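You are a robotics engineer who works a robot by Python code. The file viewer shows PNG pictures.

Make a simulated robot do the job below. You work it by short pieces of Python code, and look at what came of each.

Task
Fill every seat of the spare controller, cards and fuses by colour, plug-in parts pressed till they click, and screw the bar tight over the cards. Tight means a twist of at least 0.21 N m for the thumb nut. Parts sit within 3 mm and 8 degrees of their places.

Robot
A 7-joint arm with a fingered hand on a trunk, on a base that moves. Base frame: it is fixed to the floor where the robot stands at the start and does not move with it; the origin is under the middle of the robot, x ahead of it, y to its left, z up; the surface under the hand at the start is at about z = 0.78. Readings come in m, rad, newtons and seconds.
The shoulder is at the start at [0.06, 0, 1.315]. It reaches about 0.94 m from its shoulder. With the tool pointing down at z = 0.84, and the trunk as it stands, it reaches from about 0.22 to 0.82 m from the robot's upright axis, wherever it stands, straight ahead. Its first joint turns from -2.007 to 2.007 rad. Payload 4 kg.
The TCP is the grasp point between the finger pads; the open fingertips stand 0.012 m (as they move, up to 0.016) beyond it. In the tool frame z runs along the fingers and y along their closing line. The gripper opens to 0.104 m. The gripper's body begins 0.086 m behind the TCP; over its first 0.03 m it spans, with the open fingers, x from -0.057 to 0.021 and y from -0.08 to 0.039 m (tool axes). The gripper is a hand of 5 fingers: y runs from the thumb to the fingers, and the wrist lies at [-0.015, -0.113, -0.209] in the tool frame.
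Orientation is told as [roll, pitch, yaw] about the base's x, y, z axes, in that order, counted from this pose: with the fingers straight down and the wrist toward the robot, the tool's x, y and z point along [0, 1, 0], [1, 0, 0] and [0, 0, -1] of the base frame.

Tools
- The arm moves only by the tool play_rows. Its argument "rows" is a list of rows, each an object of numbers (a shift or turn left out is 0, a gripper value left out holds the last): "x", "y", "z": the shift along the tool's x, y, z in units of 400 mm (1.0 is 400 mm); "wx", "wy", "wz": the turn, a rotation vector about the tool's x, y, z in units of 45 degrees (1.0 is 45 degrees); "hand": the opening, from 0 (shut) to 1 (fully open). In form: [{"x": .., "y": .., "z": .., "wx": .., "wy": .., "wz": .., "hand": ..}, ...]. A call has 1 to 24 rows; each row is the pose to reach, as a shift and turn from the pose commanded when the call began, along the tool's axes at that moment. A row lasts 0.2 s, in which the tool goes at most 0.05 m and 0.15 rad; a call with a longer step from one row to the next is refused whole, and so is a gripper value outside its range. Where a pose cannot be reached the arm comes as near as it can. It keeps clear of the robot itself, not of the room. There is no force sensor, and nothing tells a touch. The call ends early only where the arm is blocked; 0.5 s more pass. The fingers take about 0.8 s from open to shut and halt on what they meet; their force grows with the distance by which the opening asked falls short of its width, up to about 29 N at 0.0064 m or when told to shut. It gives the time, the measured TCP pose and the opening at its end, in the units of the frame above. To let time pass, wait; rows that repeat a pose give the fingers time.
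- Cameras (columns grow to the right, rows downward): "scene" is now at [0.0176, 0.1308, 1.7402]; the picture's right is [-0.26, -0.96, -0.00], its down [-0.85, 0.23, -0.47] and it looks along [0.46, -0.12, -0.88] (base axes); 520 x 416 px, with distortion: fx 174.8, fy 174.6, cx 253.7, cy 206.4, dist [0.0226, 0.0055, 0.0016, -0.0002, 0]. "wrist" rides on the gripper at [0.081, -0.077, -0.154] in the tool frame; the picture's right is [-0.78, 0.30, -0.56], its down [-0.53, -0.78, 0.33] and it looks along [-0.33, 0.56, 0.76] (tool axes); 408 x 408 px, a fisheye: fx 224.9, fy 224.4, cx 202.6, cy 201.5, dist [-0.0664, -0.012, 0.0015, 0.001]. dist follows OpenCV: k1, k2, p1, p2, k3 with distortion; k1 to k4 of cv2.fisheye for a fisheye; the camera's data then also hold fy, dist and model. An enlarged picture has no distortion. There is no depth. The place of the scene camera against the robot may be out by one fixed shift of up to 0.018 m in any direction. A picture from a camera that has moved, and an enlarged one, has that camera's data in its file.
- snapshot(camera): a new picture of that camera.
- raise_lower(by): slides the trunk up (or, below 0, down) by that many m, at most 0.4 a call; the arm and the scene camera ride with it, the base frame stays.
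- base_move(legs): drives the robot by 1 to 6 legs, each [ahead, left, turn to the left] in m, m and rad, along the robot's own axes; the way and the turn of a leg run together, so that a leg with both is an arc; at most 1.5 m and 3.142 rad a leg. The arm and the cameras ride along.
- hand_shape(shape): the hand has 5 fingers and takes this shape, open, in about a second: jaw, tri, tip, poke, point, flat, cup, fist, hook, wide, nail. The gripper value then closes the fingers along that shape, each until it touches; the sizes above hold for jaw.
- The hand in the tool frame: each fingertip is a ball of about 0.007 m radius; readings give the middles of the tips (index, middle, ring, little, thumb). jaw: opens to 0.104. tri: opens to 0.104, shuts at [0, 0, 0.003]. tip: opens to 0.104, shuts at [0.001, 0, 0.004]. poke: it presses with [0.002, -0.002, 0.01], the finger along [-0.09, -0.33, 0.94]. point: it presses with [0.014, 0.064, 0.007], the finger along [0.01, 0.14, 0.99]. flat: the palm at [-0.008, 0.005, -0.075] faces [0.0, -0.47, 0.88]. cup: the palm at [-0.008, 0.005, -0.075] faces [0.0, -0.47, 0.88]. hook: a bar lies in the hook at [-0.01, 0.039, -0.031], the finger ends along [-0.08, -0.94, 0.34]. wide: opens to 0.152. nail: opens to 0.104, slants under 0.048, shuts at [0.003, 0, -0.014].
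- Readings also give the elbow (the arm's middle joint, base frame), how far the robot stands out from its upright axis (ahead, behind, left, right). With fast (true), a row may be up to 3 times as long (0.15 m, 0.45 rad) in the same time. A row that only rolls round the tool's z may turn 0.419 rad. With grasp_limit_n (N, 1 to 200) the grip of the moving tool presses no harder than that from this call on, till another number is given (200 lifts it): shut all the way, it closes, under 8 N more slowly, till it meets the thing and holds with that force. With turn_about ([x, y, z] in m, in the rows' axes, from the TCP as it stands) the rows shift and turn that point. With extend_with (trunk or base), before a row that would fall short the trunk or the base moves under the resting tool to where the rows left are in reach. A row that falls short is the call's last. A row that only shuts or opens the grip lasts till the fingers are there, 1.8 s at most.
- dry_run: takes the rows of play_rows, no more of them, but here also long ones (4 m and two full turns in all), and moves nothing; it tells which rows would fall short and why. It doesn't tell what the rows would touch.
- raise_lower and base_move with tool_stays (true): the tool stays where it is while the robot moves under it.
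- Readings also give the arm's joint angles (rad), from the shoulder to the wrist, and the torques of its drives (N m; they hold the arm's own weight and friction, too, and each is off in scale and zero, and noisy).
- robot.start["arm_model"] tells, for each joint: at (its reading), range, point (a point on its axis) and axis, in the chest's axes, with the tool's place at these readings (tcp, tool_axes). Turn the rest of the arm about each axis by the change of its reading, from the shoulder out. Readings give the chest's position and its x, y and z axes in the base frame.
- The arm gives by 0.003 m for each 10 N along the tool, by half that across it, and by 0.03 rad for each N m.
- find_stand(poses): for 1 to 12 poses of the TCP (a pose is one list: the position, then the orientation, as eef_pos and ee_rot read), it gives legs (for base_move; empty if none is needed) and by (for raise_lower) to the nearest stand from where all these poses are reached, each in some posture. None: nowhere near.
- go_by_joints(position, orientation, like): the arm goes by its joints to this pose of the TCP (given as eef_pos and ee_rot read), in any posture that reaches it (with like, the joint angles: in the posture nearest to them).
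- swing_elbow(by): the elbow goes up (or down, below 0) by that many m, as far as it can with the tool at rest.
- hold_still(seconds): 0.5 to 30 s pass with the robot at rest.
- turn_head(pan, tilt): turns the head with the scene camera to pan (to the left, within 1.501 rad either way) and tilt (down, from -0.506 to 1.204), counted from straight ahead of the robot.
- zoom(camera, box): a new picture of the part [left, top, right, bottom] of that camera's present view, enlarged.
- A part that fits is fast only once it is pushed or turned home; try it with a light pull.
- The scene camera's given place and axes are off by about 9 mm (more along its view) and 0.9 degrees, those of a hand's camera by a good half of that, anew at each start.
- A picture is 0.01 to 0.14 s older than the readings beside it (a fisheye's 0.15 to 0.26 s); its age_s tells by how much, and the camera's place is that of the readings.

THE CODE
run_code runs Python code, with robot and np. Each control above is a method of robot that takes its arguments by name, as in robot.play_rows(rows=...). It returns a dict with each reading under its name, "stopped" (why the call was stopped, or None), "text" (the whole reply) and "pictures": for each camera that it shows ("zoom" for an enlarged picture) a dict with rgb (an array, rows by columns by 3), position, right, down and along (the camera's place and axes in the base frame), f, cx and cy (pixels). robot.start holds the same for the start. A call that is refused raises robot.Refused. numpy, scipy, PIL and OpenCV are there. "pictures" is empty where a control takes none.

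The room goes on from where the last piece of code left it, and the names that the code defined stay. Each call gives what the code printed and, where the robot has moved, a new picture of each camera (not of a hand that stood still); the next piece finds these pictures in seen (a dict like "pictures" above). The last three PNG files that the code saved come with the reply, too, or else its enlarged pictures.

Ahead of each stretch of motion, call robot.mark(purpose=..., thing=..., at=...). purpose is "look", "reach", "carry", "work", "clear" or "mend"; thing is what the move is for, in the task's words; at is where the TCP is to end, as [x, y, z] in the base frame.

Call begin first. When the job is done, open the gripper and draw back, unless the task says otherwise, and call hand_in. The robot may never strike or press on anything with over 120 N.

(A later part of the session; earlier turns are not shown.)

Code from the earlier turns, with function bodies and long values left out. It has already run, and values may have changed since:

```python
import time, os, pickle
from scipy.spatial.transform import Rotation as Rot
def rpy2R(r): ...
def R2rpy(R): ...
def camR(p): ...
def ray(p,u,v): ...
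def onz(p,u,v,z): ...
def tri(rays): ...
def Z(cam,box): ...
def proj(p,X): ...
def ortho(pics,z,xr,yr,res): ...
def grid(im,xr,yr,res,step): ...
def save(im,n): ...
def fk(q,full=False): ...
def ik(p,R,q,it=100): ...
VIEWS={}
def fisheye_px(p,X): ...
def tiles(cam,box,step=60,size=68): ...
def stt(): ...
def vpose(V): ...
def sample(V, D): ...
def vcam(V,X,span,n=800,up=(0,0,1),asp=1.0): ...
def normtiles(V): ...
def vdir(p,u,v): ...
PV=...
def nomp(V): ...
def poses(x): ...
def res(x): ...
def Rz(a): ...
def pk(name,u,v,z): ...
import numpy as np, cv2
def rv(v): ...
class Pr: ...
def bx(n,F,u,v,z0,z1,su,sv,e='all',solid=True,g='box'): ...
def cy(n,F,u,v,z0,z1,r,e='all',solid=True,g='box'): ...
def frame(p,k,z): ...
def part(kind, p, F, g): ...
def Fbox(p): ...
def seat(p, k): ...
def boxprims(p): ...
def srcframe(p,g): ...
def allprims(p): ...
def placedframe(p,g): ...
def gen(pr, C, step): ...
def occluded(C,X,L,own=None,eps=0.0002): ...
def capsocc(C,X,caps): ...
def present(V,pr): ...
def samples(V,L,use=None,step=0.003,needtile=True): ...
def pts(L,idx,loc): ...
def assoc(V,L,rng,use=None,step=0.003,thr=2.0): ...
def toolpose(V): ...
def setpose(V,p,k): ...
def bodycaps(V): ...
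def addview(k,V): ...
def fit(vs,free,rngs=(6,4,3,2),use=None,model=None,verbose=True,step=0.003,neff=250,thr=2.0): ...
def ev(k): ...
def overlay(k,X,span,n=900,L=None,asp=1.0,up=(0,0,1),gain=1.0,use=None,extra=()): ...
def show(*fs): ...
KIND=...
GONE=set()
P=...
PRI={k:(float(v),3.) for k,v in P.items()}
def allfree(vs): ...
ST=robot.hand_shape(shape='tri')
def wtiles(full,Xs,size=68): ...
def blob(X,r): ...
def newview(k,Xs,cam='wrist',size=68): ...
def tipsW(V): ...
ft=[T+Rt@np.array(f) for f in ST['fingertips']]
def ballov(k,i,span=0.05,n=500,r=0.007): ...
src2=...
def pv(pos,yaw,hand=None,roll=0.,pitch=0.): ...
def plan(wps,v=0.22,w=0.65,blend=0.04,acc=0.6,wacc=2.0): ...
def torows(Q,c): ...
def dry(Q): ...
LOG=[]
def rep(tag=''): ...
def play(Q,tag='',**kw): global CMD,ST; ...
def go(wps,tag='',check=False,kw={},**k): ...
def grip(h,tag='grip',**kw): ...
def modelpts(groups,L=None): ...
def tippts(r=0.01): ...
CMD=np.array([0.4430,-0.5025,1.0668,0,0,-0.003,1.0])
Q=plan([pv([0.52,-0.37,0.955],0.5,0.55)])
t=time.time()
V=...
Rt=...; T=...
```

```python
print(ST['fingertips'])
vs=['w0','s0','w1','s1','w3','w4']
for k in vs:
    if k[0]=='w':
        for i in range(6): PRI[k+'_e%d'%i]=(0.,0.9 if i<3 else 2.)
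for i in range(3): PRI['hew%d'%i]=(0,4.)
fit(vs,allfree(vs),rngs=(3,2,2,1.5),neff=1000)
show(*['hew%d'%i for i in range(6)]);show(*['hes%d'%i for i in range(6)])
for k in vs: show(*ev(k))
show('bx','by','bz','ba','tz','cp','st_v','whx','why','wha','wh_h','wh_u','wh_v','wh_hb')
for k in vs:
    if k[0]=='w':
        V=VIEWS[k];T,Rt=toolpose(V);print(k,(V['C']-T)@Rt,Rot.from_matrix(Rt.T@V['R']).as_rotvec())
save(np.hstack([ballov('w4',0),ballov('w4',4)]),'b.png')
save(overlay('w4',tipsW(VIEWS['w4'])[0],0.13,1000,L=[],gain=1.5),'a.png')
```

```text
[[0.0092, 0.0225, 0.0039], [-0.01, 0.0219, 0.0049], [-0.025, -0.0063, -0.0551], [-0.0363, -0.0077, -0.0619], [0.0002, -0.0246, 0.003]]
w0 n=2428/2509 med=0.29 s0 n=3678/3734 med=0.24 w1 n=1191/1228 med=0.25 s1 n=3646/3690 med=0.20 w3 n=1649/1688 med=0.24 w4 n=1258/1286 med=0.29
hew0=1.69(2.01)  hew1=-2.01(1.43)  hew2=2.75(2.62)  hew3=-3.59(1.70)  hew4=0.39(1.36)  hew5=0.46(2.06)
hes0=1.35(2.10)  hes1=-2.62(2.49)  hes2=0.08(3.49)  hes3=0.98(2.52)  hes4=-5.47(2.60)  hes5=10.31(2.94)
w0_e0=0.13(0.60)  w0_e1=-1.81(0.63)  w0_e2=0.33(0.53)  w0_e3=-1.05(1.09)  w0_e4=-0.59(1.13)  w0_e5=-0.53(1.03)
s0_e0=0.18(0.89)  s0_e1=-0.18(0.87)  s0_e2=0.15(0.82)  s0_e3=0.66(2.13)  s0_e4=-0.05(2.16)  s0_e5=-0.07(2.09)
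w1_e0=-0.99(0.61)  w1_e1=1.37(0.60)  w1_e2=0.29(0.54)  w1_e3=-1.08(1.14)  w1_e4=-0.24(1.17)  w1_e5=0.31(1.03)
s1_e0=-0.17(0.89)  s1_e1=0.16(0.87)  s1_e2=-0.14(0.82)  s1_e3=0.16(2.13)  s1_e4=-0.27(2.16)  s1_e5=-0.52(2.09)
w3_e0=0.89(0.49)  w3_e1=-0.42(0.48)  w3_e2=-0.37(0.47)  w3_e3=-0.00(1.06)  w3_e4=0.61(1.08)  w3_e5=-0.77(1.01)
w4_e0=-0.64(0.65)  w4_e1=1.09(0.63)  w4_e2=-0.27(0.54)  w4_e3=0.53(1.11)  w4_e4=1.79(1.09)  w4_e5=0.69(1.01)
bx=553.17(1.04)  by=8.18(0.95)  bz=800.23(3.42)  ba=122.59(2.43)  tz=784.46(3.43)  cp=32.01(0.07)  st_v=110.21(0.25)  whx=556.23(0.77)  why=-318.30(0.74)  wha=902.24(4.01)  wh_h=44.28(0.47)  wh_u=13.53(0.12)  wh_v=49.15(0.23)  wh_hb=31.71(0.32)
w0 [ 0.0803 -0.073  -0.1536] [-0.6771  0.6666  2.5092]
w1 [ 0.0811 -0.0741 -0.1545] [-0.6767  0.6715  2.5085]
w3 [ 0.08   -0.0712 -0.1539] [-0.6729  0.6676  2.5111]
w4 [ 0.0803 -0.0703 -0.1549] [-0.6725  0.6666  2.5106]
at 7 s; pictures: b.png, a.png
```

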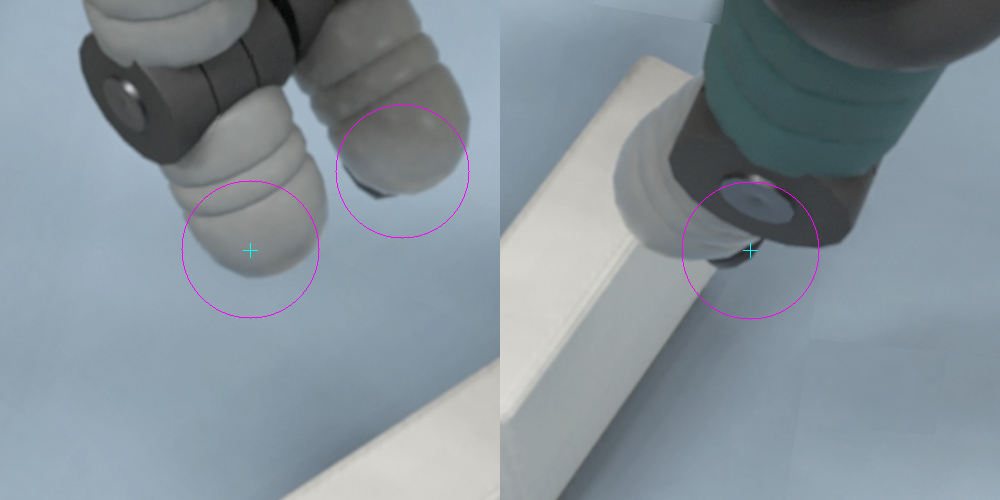

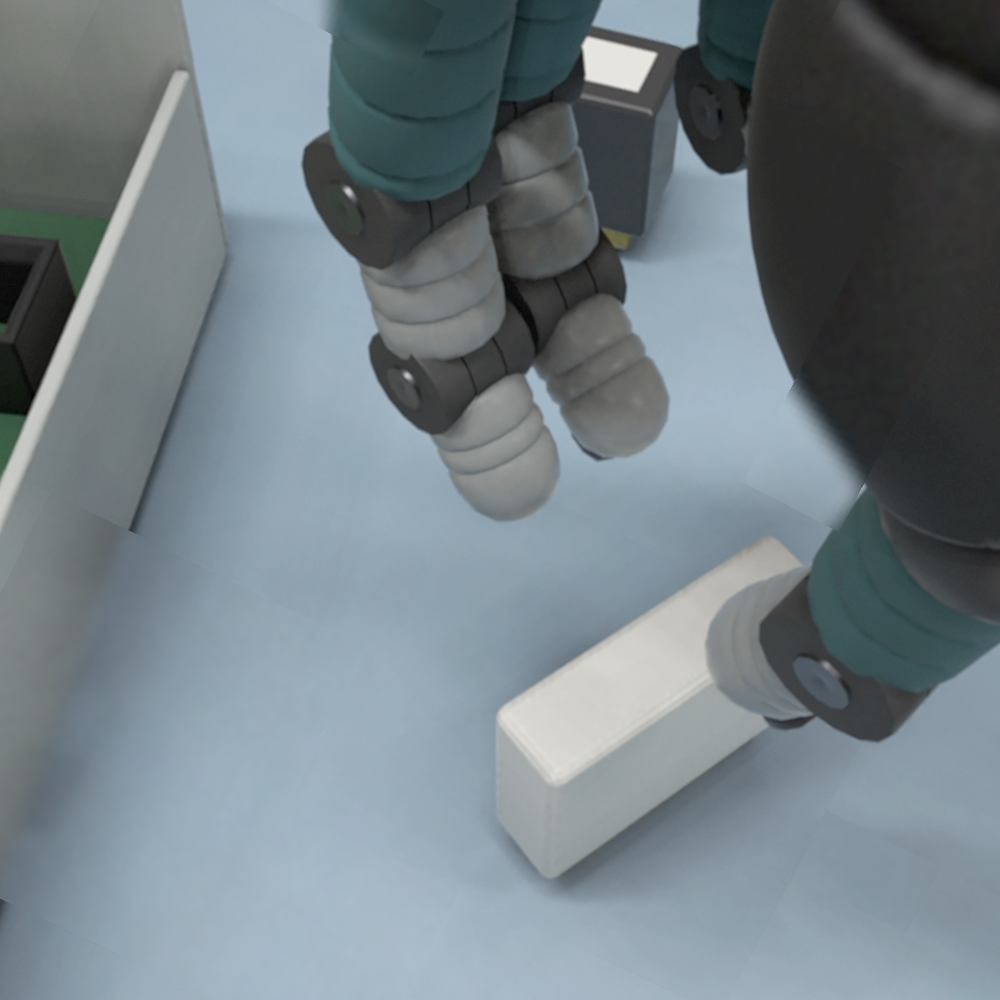

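```python
MT=np.array([0.081,-0.0767,-0.1542]); MR=rv([-0.6733,0.6722,2.5077])
def nomtool(V):
    T,Rt=toolpose(V);C,R=nomp(V);Rc=R@MR.T
    Rm=rv(0.15*Rot.from_matrix(Rt@Rc.T).as_rotvec())@Rc
    return 0.7*T+0.3*(C-Rm@MT),Rm
def mount():
    h=np.array([P['hew%d'%i] for i in range(6)])*1e-3
    return MT+MR@h[:3],MR@rv(h[3:])
def setpose(V,p,k):
    e=np.array([p[k+'_e%d'%i] for i in range(6)])*1e-3;E=rv(e[3:])
    if V['cam']=='wrist':
        if 'nt' not in V: V['nt']=nomtool(V)
        T,Rt=V['nt'];T=T+e[:3];Rt=E@Rt;mt,mr=mount()
        V['T']=(T,Rt);V['C']=T+Rt@mt;V['R']=Rt@mr
    else:
        C,R=nomp(V);h=np.array([p['hes%d'%i] for i in range(6)])*1e-3
        V['C']=C+e[:3]+R@h[:3];V['R']=E@R@rv(h[3:])
def rebase(k,C,R):
    V=VIEWS[k];V['nt']=nomtool(V);mt,mr=mount();Rt=R@mr.T;T=C-Rt@mt
    e=np.r_[T-V['nt'][0],Rot.from_matrix(Rt@V['nt'][1].T).as_rotvec()]*1e3
    for i in range(6): P[k+'_e%d'%i]=e[i]
    setpose(V,P,k)
for k in VIEWS:
    if k[0]=='w':
        rebase(k,VIEWS[k]['C'],VIEWS[k]['R'])
        for i in range(6): PRI[k+'_e%d'%i]=(0.,0.6 if i<3 else 1.3)
fit(vs,allfree(vs),rngs=(3,2,2,1.5),neff=1000)
show(*['hew%d'%i for i in range(6)]);print(mount()[0])
for k in vs: show(*ev(k))
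show('bx','by','bz','ba','tz','cp','st_v','whx','why','wha','wh_h','wh_u','wh_v','wh_hb')
setpose(VIEWS['w2'],P,'w2')
save(np.vstack([np.hstack([ballov('w2',0),ballov('w2',4)]),np.hstack([ballov('w4',0),ballov('w4',4)])]),'b.png')
```

```text
w0 n=2429/2490 med=0.29 s0 n=3674/3733 med=0.23 w1 n=1191/1228 med=0.25 s1 n=3649/3692 med=0.20 w3 n=1647/1684 med=0.25 w4 n=1262/1286 med=0.30
hew0=2.69(1.95)  hew1=-2.27(1.33)  hew2=3.54(2.59)  hew3=-3.09(1.40)  hew4=-0.33(1.06)  hew5=-0.35(1.73)
[ 0.0789 -0.0722 -0.1538]
w0_e0=-0.21(0.44)  w0_e1=-1.03(0.46)  w0_e2=-0.14(0.39)  w0_e3=-1.21(0.78)  w0_e4=-0.17(0.81)  w0_e5=-0.42(0.70)
s0_e0=0.13(0.89)  s0_e1=-0.18(0.87)  s0_e2=0.18(0.82)  s0_e3=0.56(2.13)  s0_e4=-0.02(2.16)  s0_e5=-0.04(2.09)
w1_e0=-0.70(0.45)  w1_e1=0.78(0.44)  w1_e2=0.30(0.39)  w1_e3=-0.62(0.83)  w1_e4=-0.46(0.85)  w1_e5=0.48(0.71)
s1_e0=-0.12(0.89)  s1_e1=0.16(0.87)  s1_e2=-0.17(0.82)  s1_e3=0.27(2.13)  s1_e4=-0.26(2.16)  s1_e5=-0.46(2.09)
w3_e0=0.60(0.34)  w3_e1=-0.12(0.33)  w3_e2=-0.47(0.33)  w3_e3=0.14(0.75)  w3_e4=0.49(0.77)  w3_e5=-0.72(0.68)
w4_e0=-0.12(0.47)  w4_e1=0.79(0.46)  w4_e2=0.31(0.39)  w4_e3=0.54(0.80)  w4_e4=1.43(0.79)  w4_e5=0.58(0.68)
bx=553.31(0.85)  by=7.09(0.78)  bz=800.07(3.39)  ba=123.62(2.13)  tz=784.32(3.41)  cp=32.00(0.06)  st_v=110.18(0.22)  whx=556.71(0.68)  why=-319.24(0.65)  wha=903.28(3.83)  wh_h=44.19(0.46)  wh_u=13.52(0.11)  wh_v=49.09(0.22)  wh_hb=31.68(0.32)
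at 7 s; pictures: b.png
```

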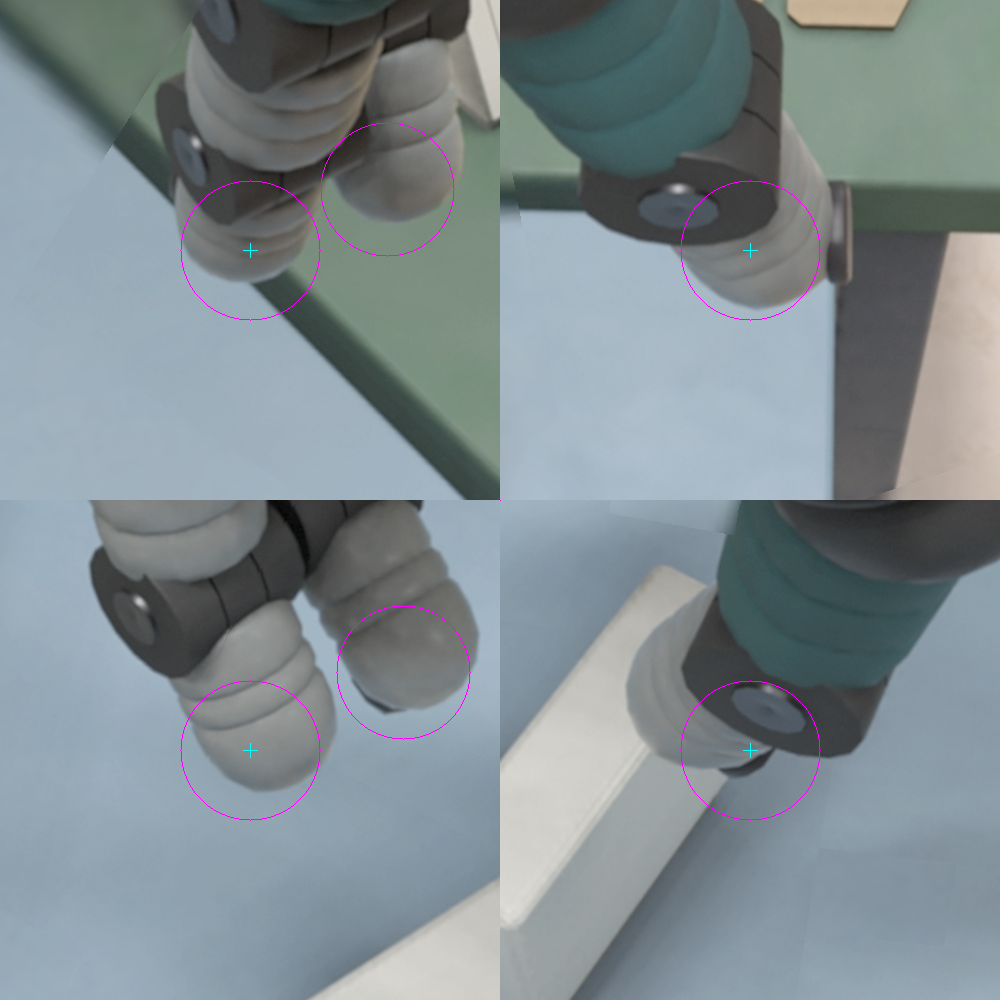

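```python
mt=mount()[0]-MT
def mount():
    h=np.array([P['hew%d'%i] for i in range(6)])*1e-3
    return MT+h[:3],MR@rv(h[3:])
for i in range(3): P['hew%d'%i]=mt[i]*1e3
PRI['hew2']=(4.6,0.3);PRI['hew0']=(-1,2.);PRI['hew1']=(3,2.)
fit(vs,allfree(vs),rngs=(3,2,1.5),neff=1000)
show(*['hew%d'%i for i in range(6)]);show('bx','by','bz','ba','tz','cp','st_v','whx','why','wha','wh_h','wh_u','wh_v','wh_hb')
def tcp_for(F,depth,yaw,off=(0,0)):
    # F: top-centre frame of the part; contact depth below its top
    return F[0]+np.array([0,0,-depth+0.0035])+rpy2R([0,0,yaw])@np.array([off[0],off[1],0])
def corr(k,target,yaw,hand=None):
    # command that moves the seen tool pose onto the target pose
    T,Rt=VIEWS[k]['T'];return pv(CMD[:3]+np.array(target)-T,CMD[5]+((yaw-R2rpy(Rt)[2]+np.pi)%(2*np.pi)-np.pi),hand,CMD[3],CMD[4])
F=srcframe(P,'wh');q=corr('w4',tcp_for(F,0.014,P['wha']*1e-3,(0,0)),P['wha']*1e-3);print(q,CMD,VIEWS['w4']['T'][0])
go([q],'down',v=0.08)
V=newview('w5',modelpts(['wh','nut1','ns0','ws0','cs0','cs1'])+tippts())
fit(['w5'],ev('w5'),rngs=(10,6,4,2));show(*ev('w5'))
print('part in tool',(F[0]-V['T'][0])@V['T'][1],ST['fingertips'])
save(overlay('w5',V['T'][0],0.13,900),'a.png')
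```

```text
w0 n=2429/2505 med=0.29 s0 n=3675/3733 med=0.23 w1 n=1190/1228 med=0.25 s1 n=3649/3692 med=0.20 w3 n=1667/1705 med=0.25 w4 n=1262/1289 med=0.30
hew0=-2.00(0.70)  hew1=4.47(0.70)  hew2=4.59(0.30)  hew3=-3.11(1.39)  hew4=-0.27(1.05)  hew5=-0.29(1.72)
bx=553.27(0.84)  by=7.11(0.77)  bz=795.94(0.73)  ba=123.56(2.11)  tz=780.20(0.79)  cp=32.00(0.06)  st_v=110.18(0.22)  whx=556.64(0.66)  why=-319.22(0.63)  wha=903.22(3.81)  wh_h=44.19(0.46)  wh_u=13.52(0.11)  wh_v=49.09(0.22)  wh_hb=31.68(0.32)
[ 0.5573 -0.3205  0.8141  0.      0.      0.901   0.3   ] [ 0.5555 -0.318   0.855   0.      0.      0.9     0.3   ] [ 0.5548 -0.3167  0.8548]
down t=8.6 pos [ 0.5572 -0.3179  0.8148] d(mm) [-0.1  2.6  0.7] drot [ 5.  5. -1.] gap 0.0298 stop None 
   q [ 0.8   1.42  0.15  1.6  -1.94 -0.53  0.3 ] tau [  0.67 -16.01   2.95  -1.71   0.1   -0.68  -0.24]
w5 n=436/446 med=0.33
w5_e0=-0.84(0.07)  w5_e1=-0.33(0.05)  w5_e2=3.09(0.12)  w5_e3=1.72(0.72)  w5_e4=0.92(0.86)  w5_e5=0.27(0.42)
part in tool [-0.0008 -0.0005 -0.0064] [[0.0092, 0.0225, 0.0039], [-0.01, 0.0219, 0.0049], [-0.025, -0.0063, -0.0551], [-0.0363, -0.0077, -0.0619], [0.0002, -0.0246, 0.003]]
at 9 s; pictures: scene, wrist, a.png
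```

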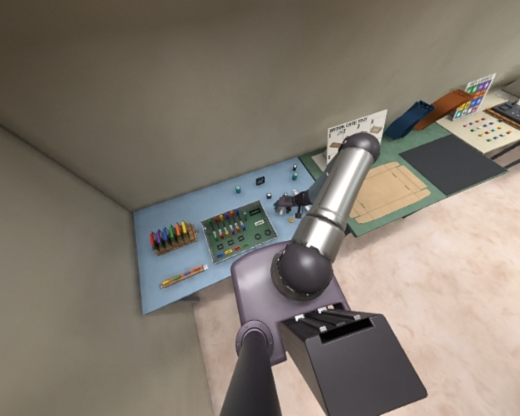

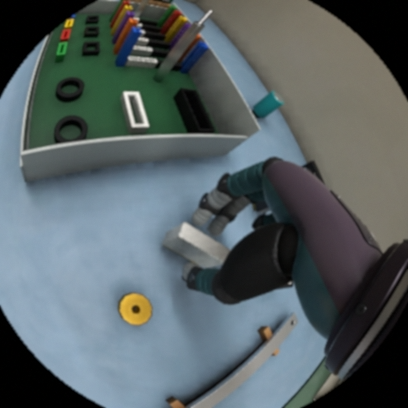

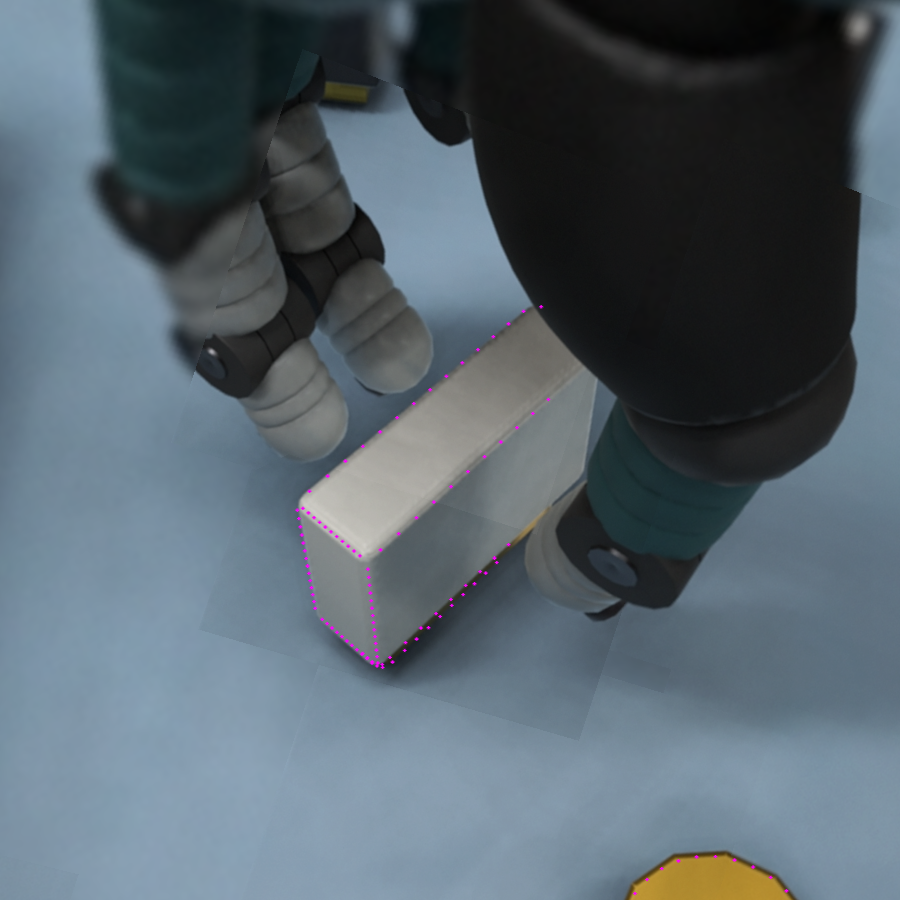

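```python
T,Rt=toolpose(V);C,R=nomp(V);print((C-T)@Rt,Rot.from_matrix(Rt.T@R).as_rotvec(),V['nt'][0],V['T'][0])
save(overlay('w5',[0.53,-0.25,0.8],0.36,1100),'a.png')
vs=['w0','s0','w1','s1','w3','w4','w5']
for i in range(6): PRI['w5_e%d'%i]=(0.,0.6 if i<3 else 1.3)
fit(vs,allfree(vs),rngs=(3,2,1.5),neff=1000)
show(*['hew%d'%i for i in range(6)]);show('bx','by','bz','ba','tz','cp','st_v','whx','why','wha','wh_h','wh_u','wh_v','wh_hb')
for k in vs: show(*ev(k))
```

```text
[ 0.0809 -0.0772 -0.1545] [-0.6731  0.6719  2.506 ] [ 0.5571 -0.318   0.8149] [ 0.5563 -0.3183  0.818 ]
w0 n=2426/2506 med=0.30 s0 n=3675/3735 med=0.23 w1 n=1179/1220 med=0.26 s1 n=3647/3691 med=0.20 w3 n=1667/1708 med=0.26 w4 n=1266/1291 med=0.27 w5 n=435/445 med=0.26
hew0=-1.72(0.63)  hew1=4.16(0.63)  hew2=4.59(0.30)  hew3=-3.36(1.33)  hew4=-0.17(0.99)  hew5=-0.01(1.68)
bx=553.62(0.79)  by=8.12(0.71)  bz=794.35(0.64)  ba=123.09(2.07)  tz=778.61(0.70)  cp=32.09(0.06)  st_v=110.47(0.21)  whx=556.89(0.62)  why=-319.19(0.60)  wha=902.06(3.27)  wh_h=44.44(0.42)  wh_u=13.71(0.09)  wh_v=48.95(0.21)  wh_hb=31.48(0.25)
w0_e0=-0.48(0.43)  w0_e1=-0.86(0.46)  w0_e2=-0.44(0.38)  w0_e3=-1.36(0.75)  w0_e4=-0.03(0.78)  w0_e5=-0.41(0.65)
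s0_e0=0.06(0.89)  s0_e1=-0.05(0.87)  s0_e2=0.17(0.82)  s0_e3=0.67(2.13)  s0_e4=0.03(2.16)  s0_e5=-0.03(2.09)
w1_e0=-0.68(0.44)  w1_e1=0.43(0.42)  w1_e2=0.08(0.39)  w1_e3=-0.87(0.80)  w1_e4=-0.27(0.83)  w1_e5=0.52(0.65)
s1_e0=-0.05(0.89)  s1_e1=0.04(0.87)  s1_e2=-0.19(0.82)  s1_e3=0.13(2.13)  s1_e4=-0.32(2.16)  s1_e5=-0.51(2.09)
w3_e0=0.85(0.29)  w3_e1=-0.05(0.29)  w3_e2=-1.12(0.30)  w3_e3=-0.03(0.70)  w3_e4=0.48(0.73)  w3_e5=-0.78(0.62)
w4_e0=0.23(0.36)  w4_e1=1.06(0.36)  w4_e2=-0.66(0.32)  w4_e3=0.46(0.71)  w4_e4=1.22(0.72)  w4_e5=0.49(0.62)
w5_e0=-0.53(0.36)  w5_e1=-0.14(0.36)  w5_e2=2.19(0.35)  w5_e3=0.74(0.82)  w5_e4=0.43(0.85)  w5_e5=0.08(0.66)
at 9 s; pictures: a.png
```

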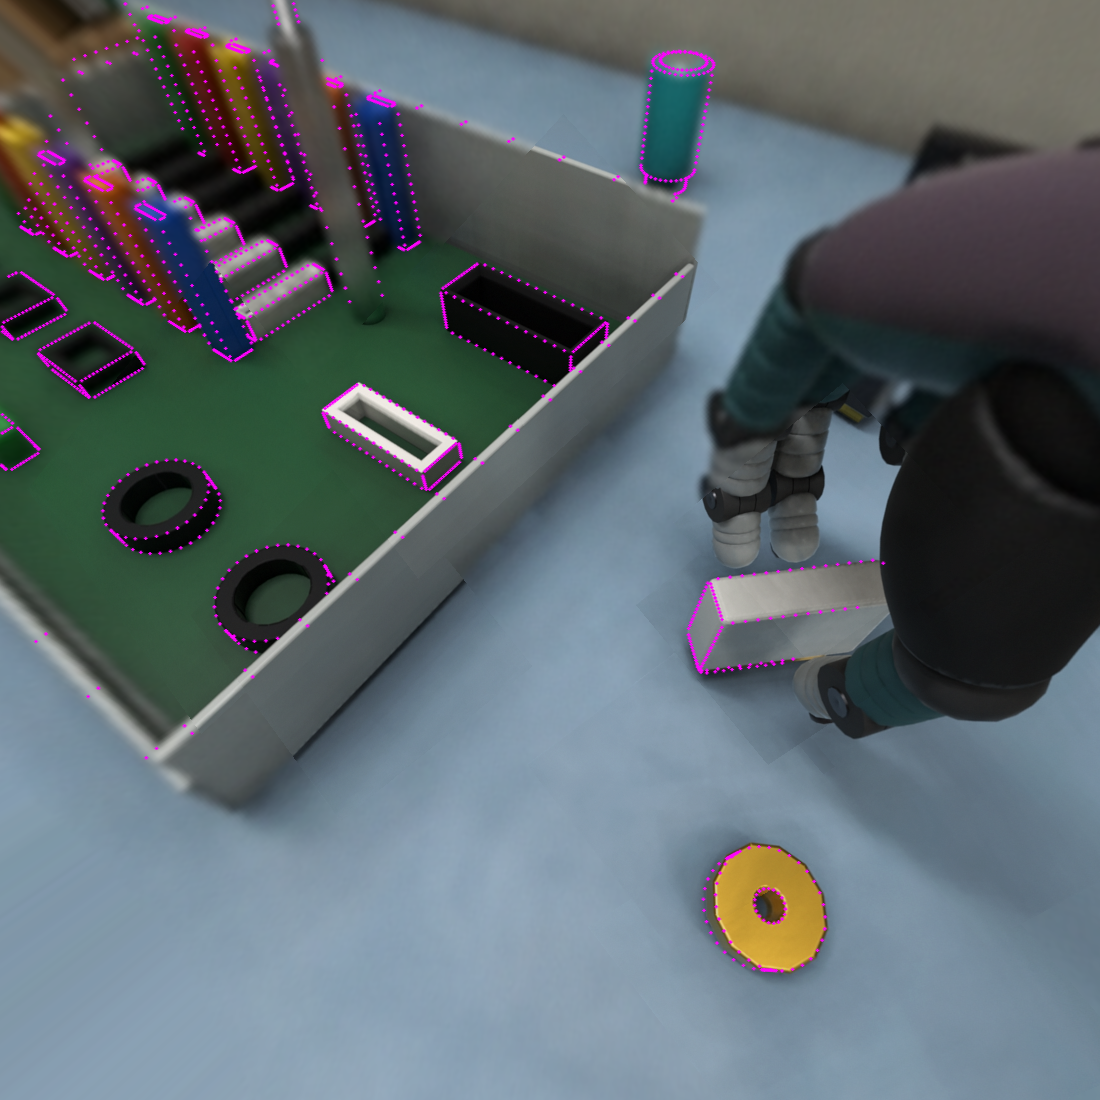

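```python
print([(t['age_s'],t['position']) for t in [V['full']]+V['tiles']])
r=robot.snapshot(camera='wrist');print(r['text'],r['pictures']['wrist']['age_s'])
V=newview('w5b',modelpts(['wh','nut1','ns0','ws0','cs0','cs1'])+tippts())
fit(['w5b'],ev('w5b'),rngs=(10,6,4,2));show(*ev('w5b'));print(V['T'][0],VIEWS['w5']['T'][0])
```

```text
[(0.221, array([ 0.4466, -0.3289,  0.9698])), (0.221, array([ 0.4466, -0.3289,  0.9698])), (0.221, array([ 0.4466, -0.3289,  0.9698])), (0.221, array([ 0.4466, -0.3289,  0.9698])), (0.221, array([ 0.4466, -0.3289,  0.9698])), (0.221, array([ 0.4466, -0.3289,  0.9698])), (0.221, array([ 0.4466, -0.3289,  0.9698])), (0.221, array([ 0.4466, -0.3289,  0.9698])), (0.221, array([ 0.4466, -0.3289,  0.9698])), (0.221, array([ 0.4466, -0.3289,  0.9698]))]
taken 0.221
w5b n=431/440 med=0.28
w5b_e0=-0.51(0.07)  w5b_e1=-0.14(0.05)  w5b_e2=2.11(0.12)  w5b_e3=0.90(0.72)  w5b_e4=0.67(0.85)  w5b_e5=-0.14(0.41)
[ 0.5566 -0.3182  0.817 ] [ 0.5566 -0.3182  0.8171]
at 9 s; pictures: 139_zoom.png, 140_zoom.png, 141_zoom.png
```

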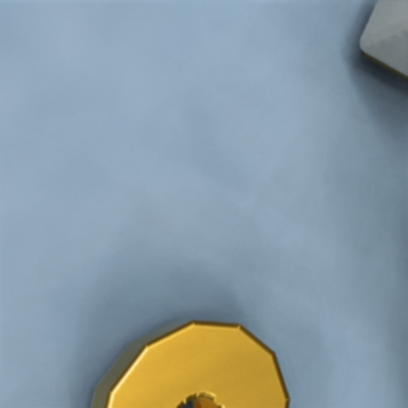

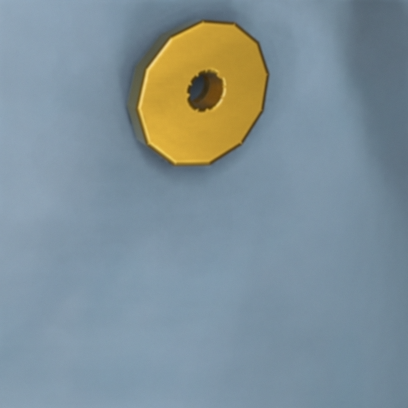

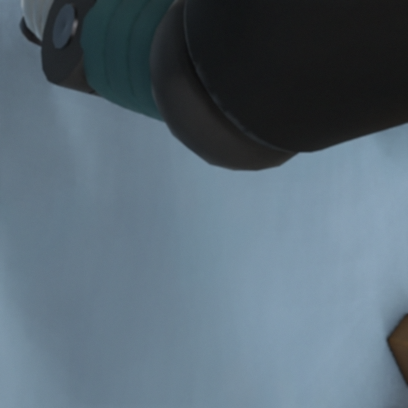

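```python
def wait(s=0.5):
    global ST
    ST=robot.hold_still(seconds=s); rep('wait')
wait()
V=newview('w5c',modelpts(['wh','nut1','ns0','ws0','cs0','cs1'])+tippts())
fit(['w5c'],ev('w5c'),rngs=(10,6,4,2));show(*ev('w5c'));print(V['T'][0],VIEWS['w5']['T'][0],V['full']['age_s'],V['full']['position'])
save(overlay('w5c',V['T'][0],0.13,900),'a.png')
```

```text
wait t=9.1 pos [ 0.5567 -0.3182  0.8148] d(mm) [-0.6  2.3  0.7] drot [ 4.  5. -0.] gap 0.0298 stop None 
   q [ 0.81  1.42  0.15  1.6  -1.94 -0.53  0.29] tau [  0.18 -16.82   2.84  -1.5    0.03  -0.75  -0.21]
w5c n=422/426 med=0.29
w5c_e0=-0.25(0.06)  w5c_e1=-0.14(0.04)  w5c_e2=-1.88(0.12)  w5c_e3=-0.43(0.74)  w5c_e4=0.37(0.83)  w5c_e5=-0.68(0.41)
[ 0.5564 -0.3185  0.813 ] [ 0.5566 -0.3182  0.8171] 0.233 [ 0.4461 -0.329   0.9698]
at 9 s; pictures: scene, wrist, a.png
```

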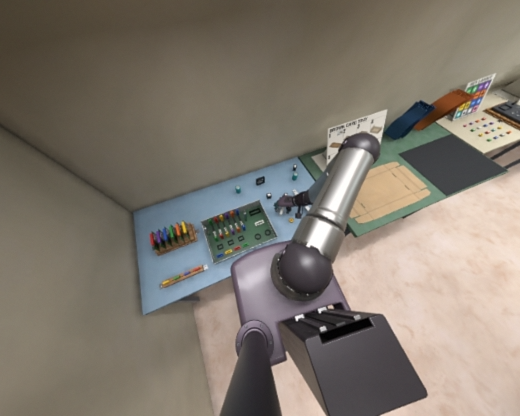

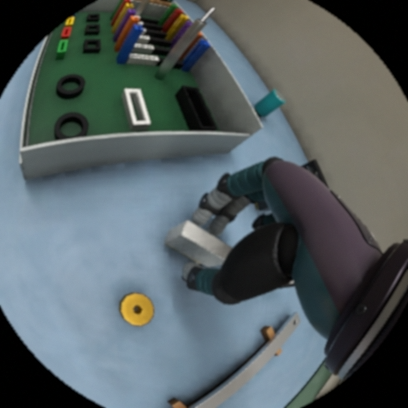

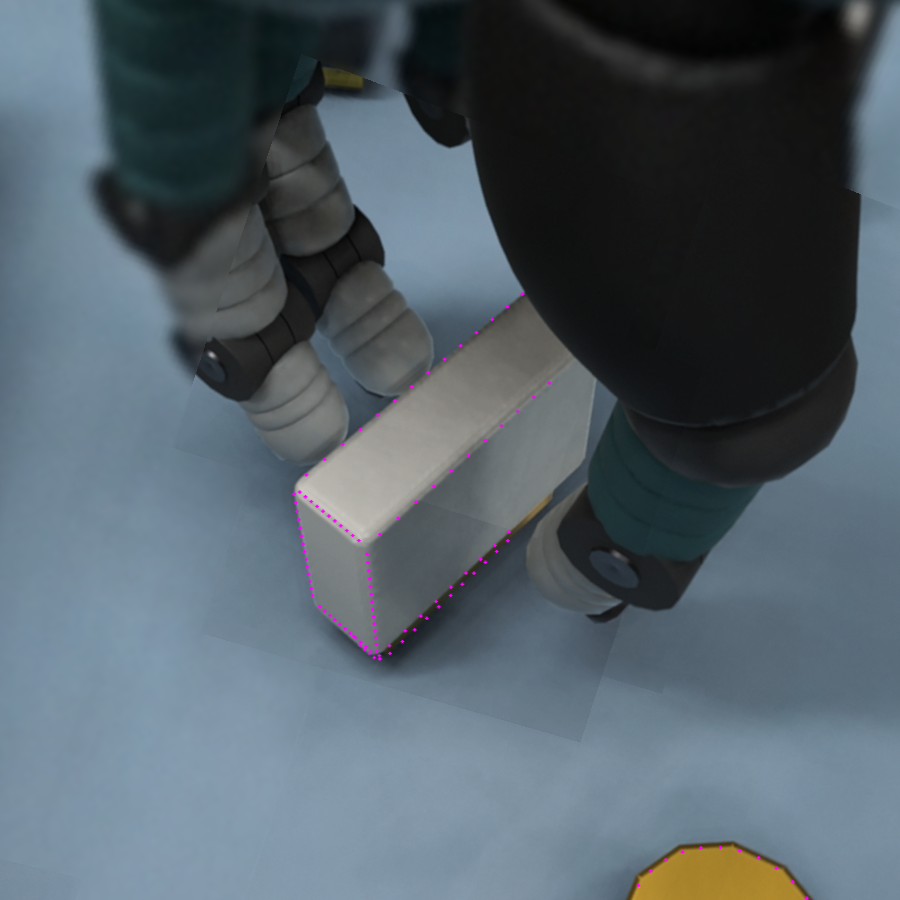

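```python
for k in ('w3','w4','w5'):
    for i in range(6): PRI[k+'_e%d'%i]=(0.,(3. if k=='w3' else 1.) if i<2 else (5. if i==2 else (4. if k=='w3' else 2.)))
for i in range(6): PRI['w5c_e%d'%i]=(0.,0.6 if i<3 else 1.3)
vs=['w0','s0','w1','s1','w3','w4','w5','w5c']
fit(vs,allfree(vs),rngs=(3,2,1.5),neff=1000)
show(*['hew%d'%i for i in range(6)]);show('bx','by','bz','ba','tz','cp','st_v','whx','why','wha','wh_h','wh_u','wh_v','wh_hb')
for k in vs: show(*ev(k))
F=srcframe(P,'wh');V=VIEWS['w5c'];print('part in tool',(F[0]-V['T'][0])@V['T'][1])
```

```text
w0 n=2428/2508 med=0.30 s0 n=3680/3739 med=0.24 w1 n=1180/1220 med=0.26 s1 n=3646/3689 med=0.20 w3 n=1665/1707 med=0.27 w4 n=1263/1289 med=0.27 w5 n=431/447 med=0.22 w5c n=414/426 med=0.22
hew0=-1.37(0.66)  hew1=4.08(0.65)  hew2=4.59(0.30)  hew3=-3.36(1.37)  hew4=0.13(1.03)  hew5=0.32(1.71)
bx=553.32(0.81)  by=7.39(0.73)  bz=796.39(0.73)  ba=122.81(2.09)  tz=780.68(0.78)  cp=31.99(0.06)  st_v=110.12(0.22)  whx=556.50(0.63)  why=-318.88(0.61)  wha=900.85(2.96)  wh_h=44.26(0.41)  wh_u=13.76(0.07)  wh_v=48.69(0.21)  wh_hb=31.17(0.21)
w0_e0=0.12(0.45)  w0_e1=-1.06(0.47)  w0_e2=-0.01(0.42)  w0_e3=-0.96(0.80)  w0_e4=-0.18(0.83)  w0_e5=-0.37(0.71)
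s0_e0=0.16(0.89)  s0_e1=-0.19(0.87)  s0_e2=0.16(0.82)  s0_e3=0.58(2.13)  s0_e4=-0.09(2.16)  s0_e5=-0.07(2.09)
w1_e0=-0.53(0.46)  w1_e1=0.77(0.44)  w1_e2=0.47(0.42)  w1_e3=-0.42(0.84)  w1_e4=-0.32(0.88)  w1_e5=0.55(0.71)
s1_e0=-0.14(0.89)  s1_e1=0.17(0.87)  s1_e2=-0.18(0.82)  s1_e3=0.26(2.13)  s1_e4=-0.18(2.16)  s1_e5=-0.49(2.09)
w3_e0=1.14(0.35)  w3_e1=0.04(0.34)  w3_e2=-0.25(0.39)  w3_e3=0.33(0.85)  w3_e4=0.74(0.88)  w3_e5=-0.60(0.71)
w4_e0=0.50(0.42)  w4_e1=1.26(0.41)  w4_e2=0.64(0.43)  w4_e3=0.49(0.82)  w4_e4=1.60(0.83)  w4_e5=0.62(0.70)
w5_e0=-0.33(0.42)  w5_e1=0.05(0.41)  w5_e2=3.73(0.46)  w5_e3=0.31(0.91)  w5_e4=0.46(0.95)  w5_e5=-0.01(0.74)
w5c_e0=0.01(0.42)  w5c_e1=0.08(0.41)  w5c_e2=-0.49(0.45)  w5c_e3=-0.03(0.86)  w5c_e4=0.55(0.86)  w5c_e5=-0.49(0.72)
part in tool [-0.0002 -0.0006 -0.0105]
at 9 s; pictures: none, as the robot has not moved
```

```python
src3=r'''
HELD={}
def take(g,k):
    F=srcframe(P,g);T,Rt=VIEWS[k]['T'];sethand(g,(F[0]-T)@Rt,Rt.T@F[1]);GONE.add(g)
def sethand(g,c,R,sg=(1.5,1.5,1.0,30,30,30)):
    HELD.update(g=g,c=np.array(c),R=np.array(R))
    for i in range(6): P['h_%d'%i]=0.;PRI['h_%d'%i]=(0.,sg[i])
def inhand(p=None):
    p=p or P;h=np.array([p['h_%d'%i] for i in range(6)])*1e-3;E=rv(h[3:]);piv=np.array([0,0,0.0035])
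    return piv+h[:3]+E@(HELD['c']-piv),E@HELD['R']
def heldframe(k,p=None):
    T,Rt=VIEWS[k]['T'];c,R=inhand(p);return T+Rt@c,Rt@R
def heldprims(k,p=None): return part(KIND[HELD['g']],p or P,heldframe(k,p),'held')
HP=['h_%d'%i for i in range(6)]
def fitheld(k,rngs=(10,6,3,2),extra=[],use=None,static=True):
    V=VIEWS[k];V['extra']=[];S=allprims(P) if static else []
    fit([k],HP+extra,rngs=rngs,model=lambda p:heldprims(k,p)+S,use=lambda pr:pr.g=='held' and (use is None or use(pr)),step=0.002,neff=150)
    show(*(HP+extra));V['extra']=heldprims(k)
def heldpts(m=0.004):
    T,Rt=np.array(ST['eef_pos']),rpy2R(ST['ee_rot']);c,R=inhand()
    L=part(KIND[HELD['g']],P,(T+Rt@c,Rt@R),'held')
    for pr in L: pr.h=pr.h+m
    return modelpts(['held'],L)
def look(k,groups,rngs=(10,6,3,2),held=False,tips=False,pts_=[]):
    V=newview(k,modelpts(groups)+(heldpts() if held else [])+(tippts() if tips else [])+list(pts_))
    for i in range(6): PRI[k+'_e%d'%i]=(0.,0.8 if i<3 else 1.5)
    if held: V['extra']=heldprims(k)
    if groups: fit([k],ev(k),rngs=rngs);show(*ev(k))
    return V
def dwell(Q,n=2): return np.r_[Q,np.tile(Q[-1],(n,1))]
def go(wps,tag='',check=False,kw={},dw=2,**k):
    Q=plan(wps,**k)
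    if check: print('dry:',dry(Q))
    play(dwell(Q,dw) if dw else Q,tag,**kw)
def hov(k,span=0.11,n=800,X=None,gain=1.3,**kw):
    X=heldframe(k)[0]-[0,0,0.02] if X is None else X
    return overlay(k,X,span,n,L=allprims(P)+heldprims(k),gain=gain,**kw)
'''
open('lib3.py','w').write(src3); exec(src3)
take('wh','w5c')
grip(0.0); print(ST['fingertips'])
V=look('w6',['nut1','ws0','cs0','cs1','ns0'],held=True,tips=True)
fitheld('w6');print(inhand(),heldframe('w6')[0],srcframe(P,'wh')[0])
save(hov('w6'),'a.png')
```

```text
grip t=10.9 pos [ 0.5568 -0.3183  0.8148] d(mm) [-0.5  2.2  0.7] drot [ 4.  5. -0.] gap 0.0059 stop None 
   q [ 0.81  1.42  0.15  1.6  -1.94 -0.53  0.29] tau [  0.04 -16.32   2.71  -1.71   0.04  -0.84  -0.17]
[[0.0051, 0.0101, 0.0036], [-0.0083, 0.0113, 0.0033], [-0.0251, -0.0073, -0.062], [-0.0356, -0.0086, -0.0679], [-0.003, -0.0118, 0.003]]
w6 n=354/357 med=0.26
w6_e0=-0.08(0.06)  w6_e1=0.12(0.05)  w6_e2=-0.17(0.11)  w6_e3=0.32(0.69)  w6_e4=0.32(0.69)  w6_e5=-0.46(0.37)
w6 n=26/79 med=0.91
h_0=-0.50(0.35)  h_1=-1.24(0.48)  h_2=-0.10(0.91)  h_3=30.07(8.55)  h_4=15.77(5.66)  h_5=13.25(12.76)
(array([-0.0009, -0.0014, -0.0106]), array([[-0.0126,  0.9999, -0.0099],
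       [ 0.9995,  0.0129,  0.0302],
       [ 0.0304, -0.0095, -0.9995]])) [ 0.5565 -0.32    0.8253] [ 0.5565 -0.3189  0.8249]
at 11 s; pictures: scene, wrist, a.png
```

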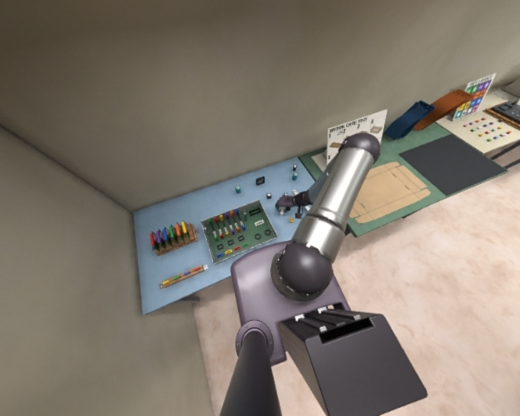

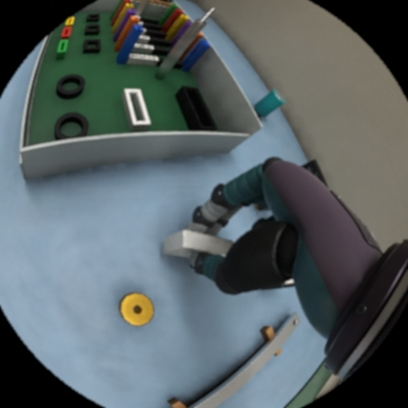

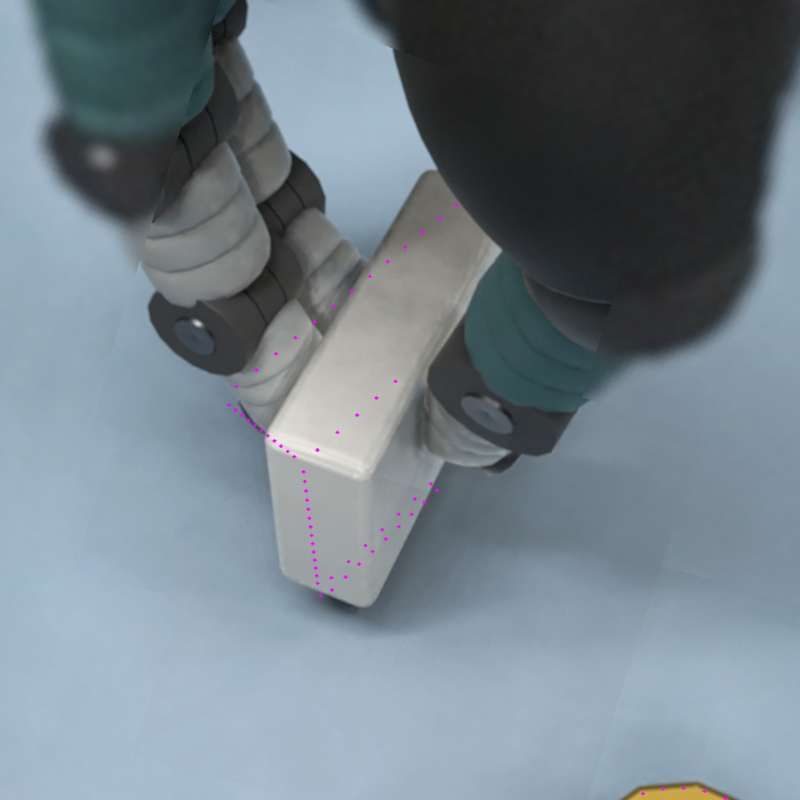

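```python
c0=HELD['c'].copy();R0h=HELD['R'].copy()
sethand('wh',c0,rv([0,0,-0.35])@R0h,sg=(2,2,1,60,60,100))
fitheld('w6',rngs=(25,15,8,4,2));c_,R_=inhand();print(c_,Rot.from_matrix(R_@R0h.T).as_rotvec(),heldframe('w6')[0])
V=VIEWS['w6'];im=hov('w6',extra=tipsW(V));save(im,'a.png')
V=newview('s2',heldpts(0.03),cam='scene');save(overlay('s2',heldframe('w6')[0],0.16,800,L=heldprims('w6'),extra=tipsW(VIEWS['w6'])),'b.png')
```

```text
w6 n=71/74 med=0.89
h_0=-0.15(0.22)  h_1=-0.67(0.24)  h_2=1.04(0.53)  h_3=27.54(4.16)  h_4=30.74(4.01)  h_5=20.57(5.32)
[-0.0008 -0.0009 -0.0095] [ 0.0219  0.0352 -0.3294] [ 0.5567 -0.3195  0.8242]
at 11 s; pictures: a.png, b.png
```

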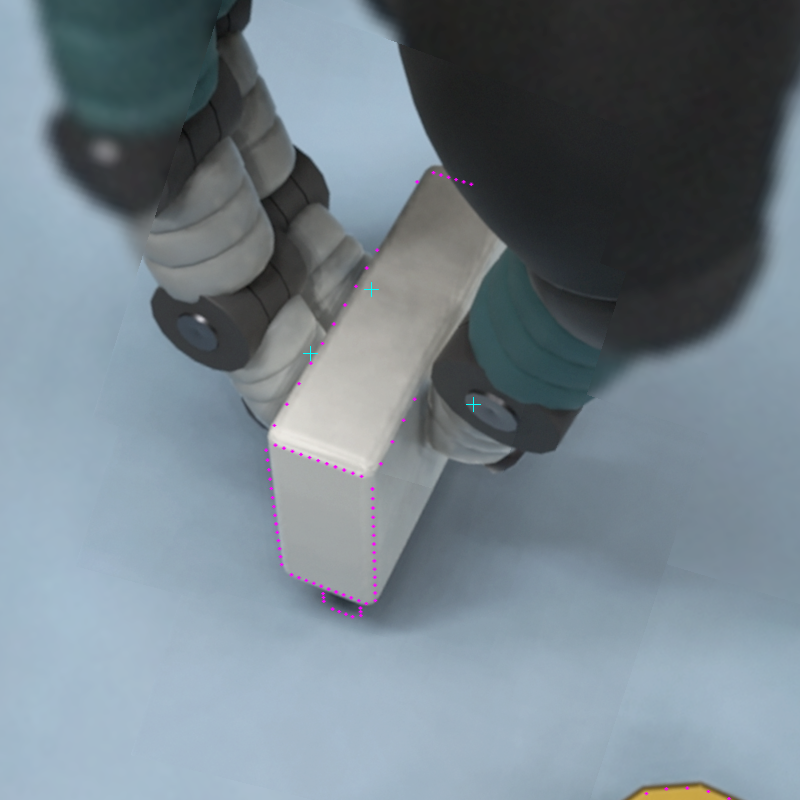

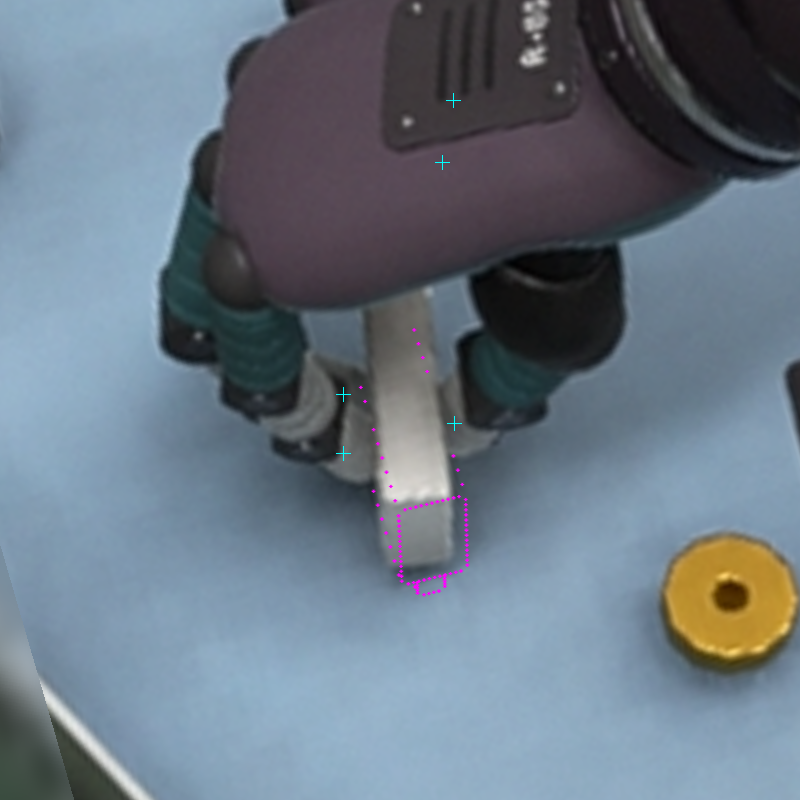

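```python
wait();print(ST['fingertips'])
V=look('w7',['nut1','ws0','cs0','cs1','ns0'],held=True,tips=True)
V=newview('s3',heldpts(0.03)+modelpts(['nut1','ws0','cs0','cs1','ns0','rel1','fan']),cam='scene');fit(['s3'],ev('s3'));show(*ev('s3'))
save(hov('w7',extra=tipsW(VIEWS['w7'])),'a.png')
save(overlay('s3',heldframe('w7')[0],0.16,800,L=heldprims('w7'),extra=tipsW(VIEWS['w7'])),'b.png')
```

```text
wait t=11.4 pos [ 0.5567 -0.3182  0.8149] d(mm) [-0.6  2.3  0.8] drot [ 4.  5. -0.] gap 0.0039 stop None 
   q [ 0.81  1.42  0.15  1.6  -1.94 -0.53  0.29] tau [  0.14 -16.78   2.76  -1.64   0.03  -0.77  -0.2 ]
[[0.0139, 0.0061, 0.0028], [-0.0087, 0.0117, 0.0046], [-0.0249, -0.0064, -0.0656], [-0.0371, -0.0065, -0.0706], [-0.002, -0.0128, 0.003]]
w7 n=354/357 med=0.21
w7_e0=-0.10(0.06)  w7_e1=0.26(0.05)  w7_e2=-0.57(0.11)  w7_e3=-0.04(0.69)  w7_e4=-0.05(0.69)  w7_e5=0.55(0.37)
s3 n=1078/1080 med=0.24
s3_e0=-0.11(0.83)  s3_e1=-0.11(0.87)  s3_e2=0.08(0.80)  s3_e3=0.19(0.94)  s3_e4=-0.31(0.90)  s3_e5=-0.30(0.73)
at 11 s; pictures: scene, wrist, a.png, b.png
```

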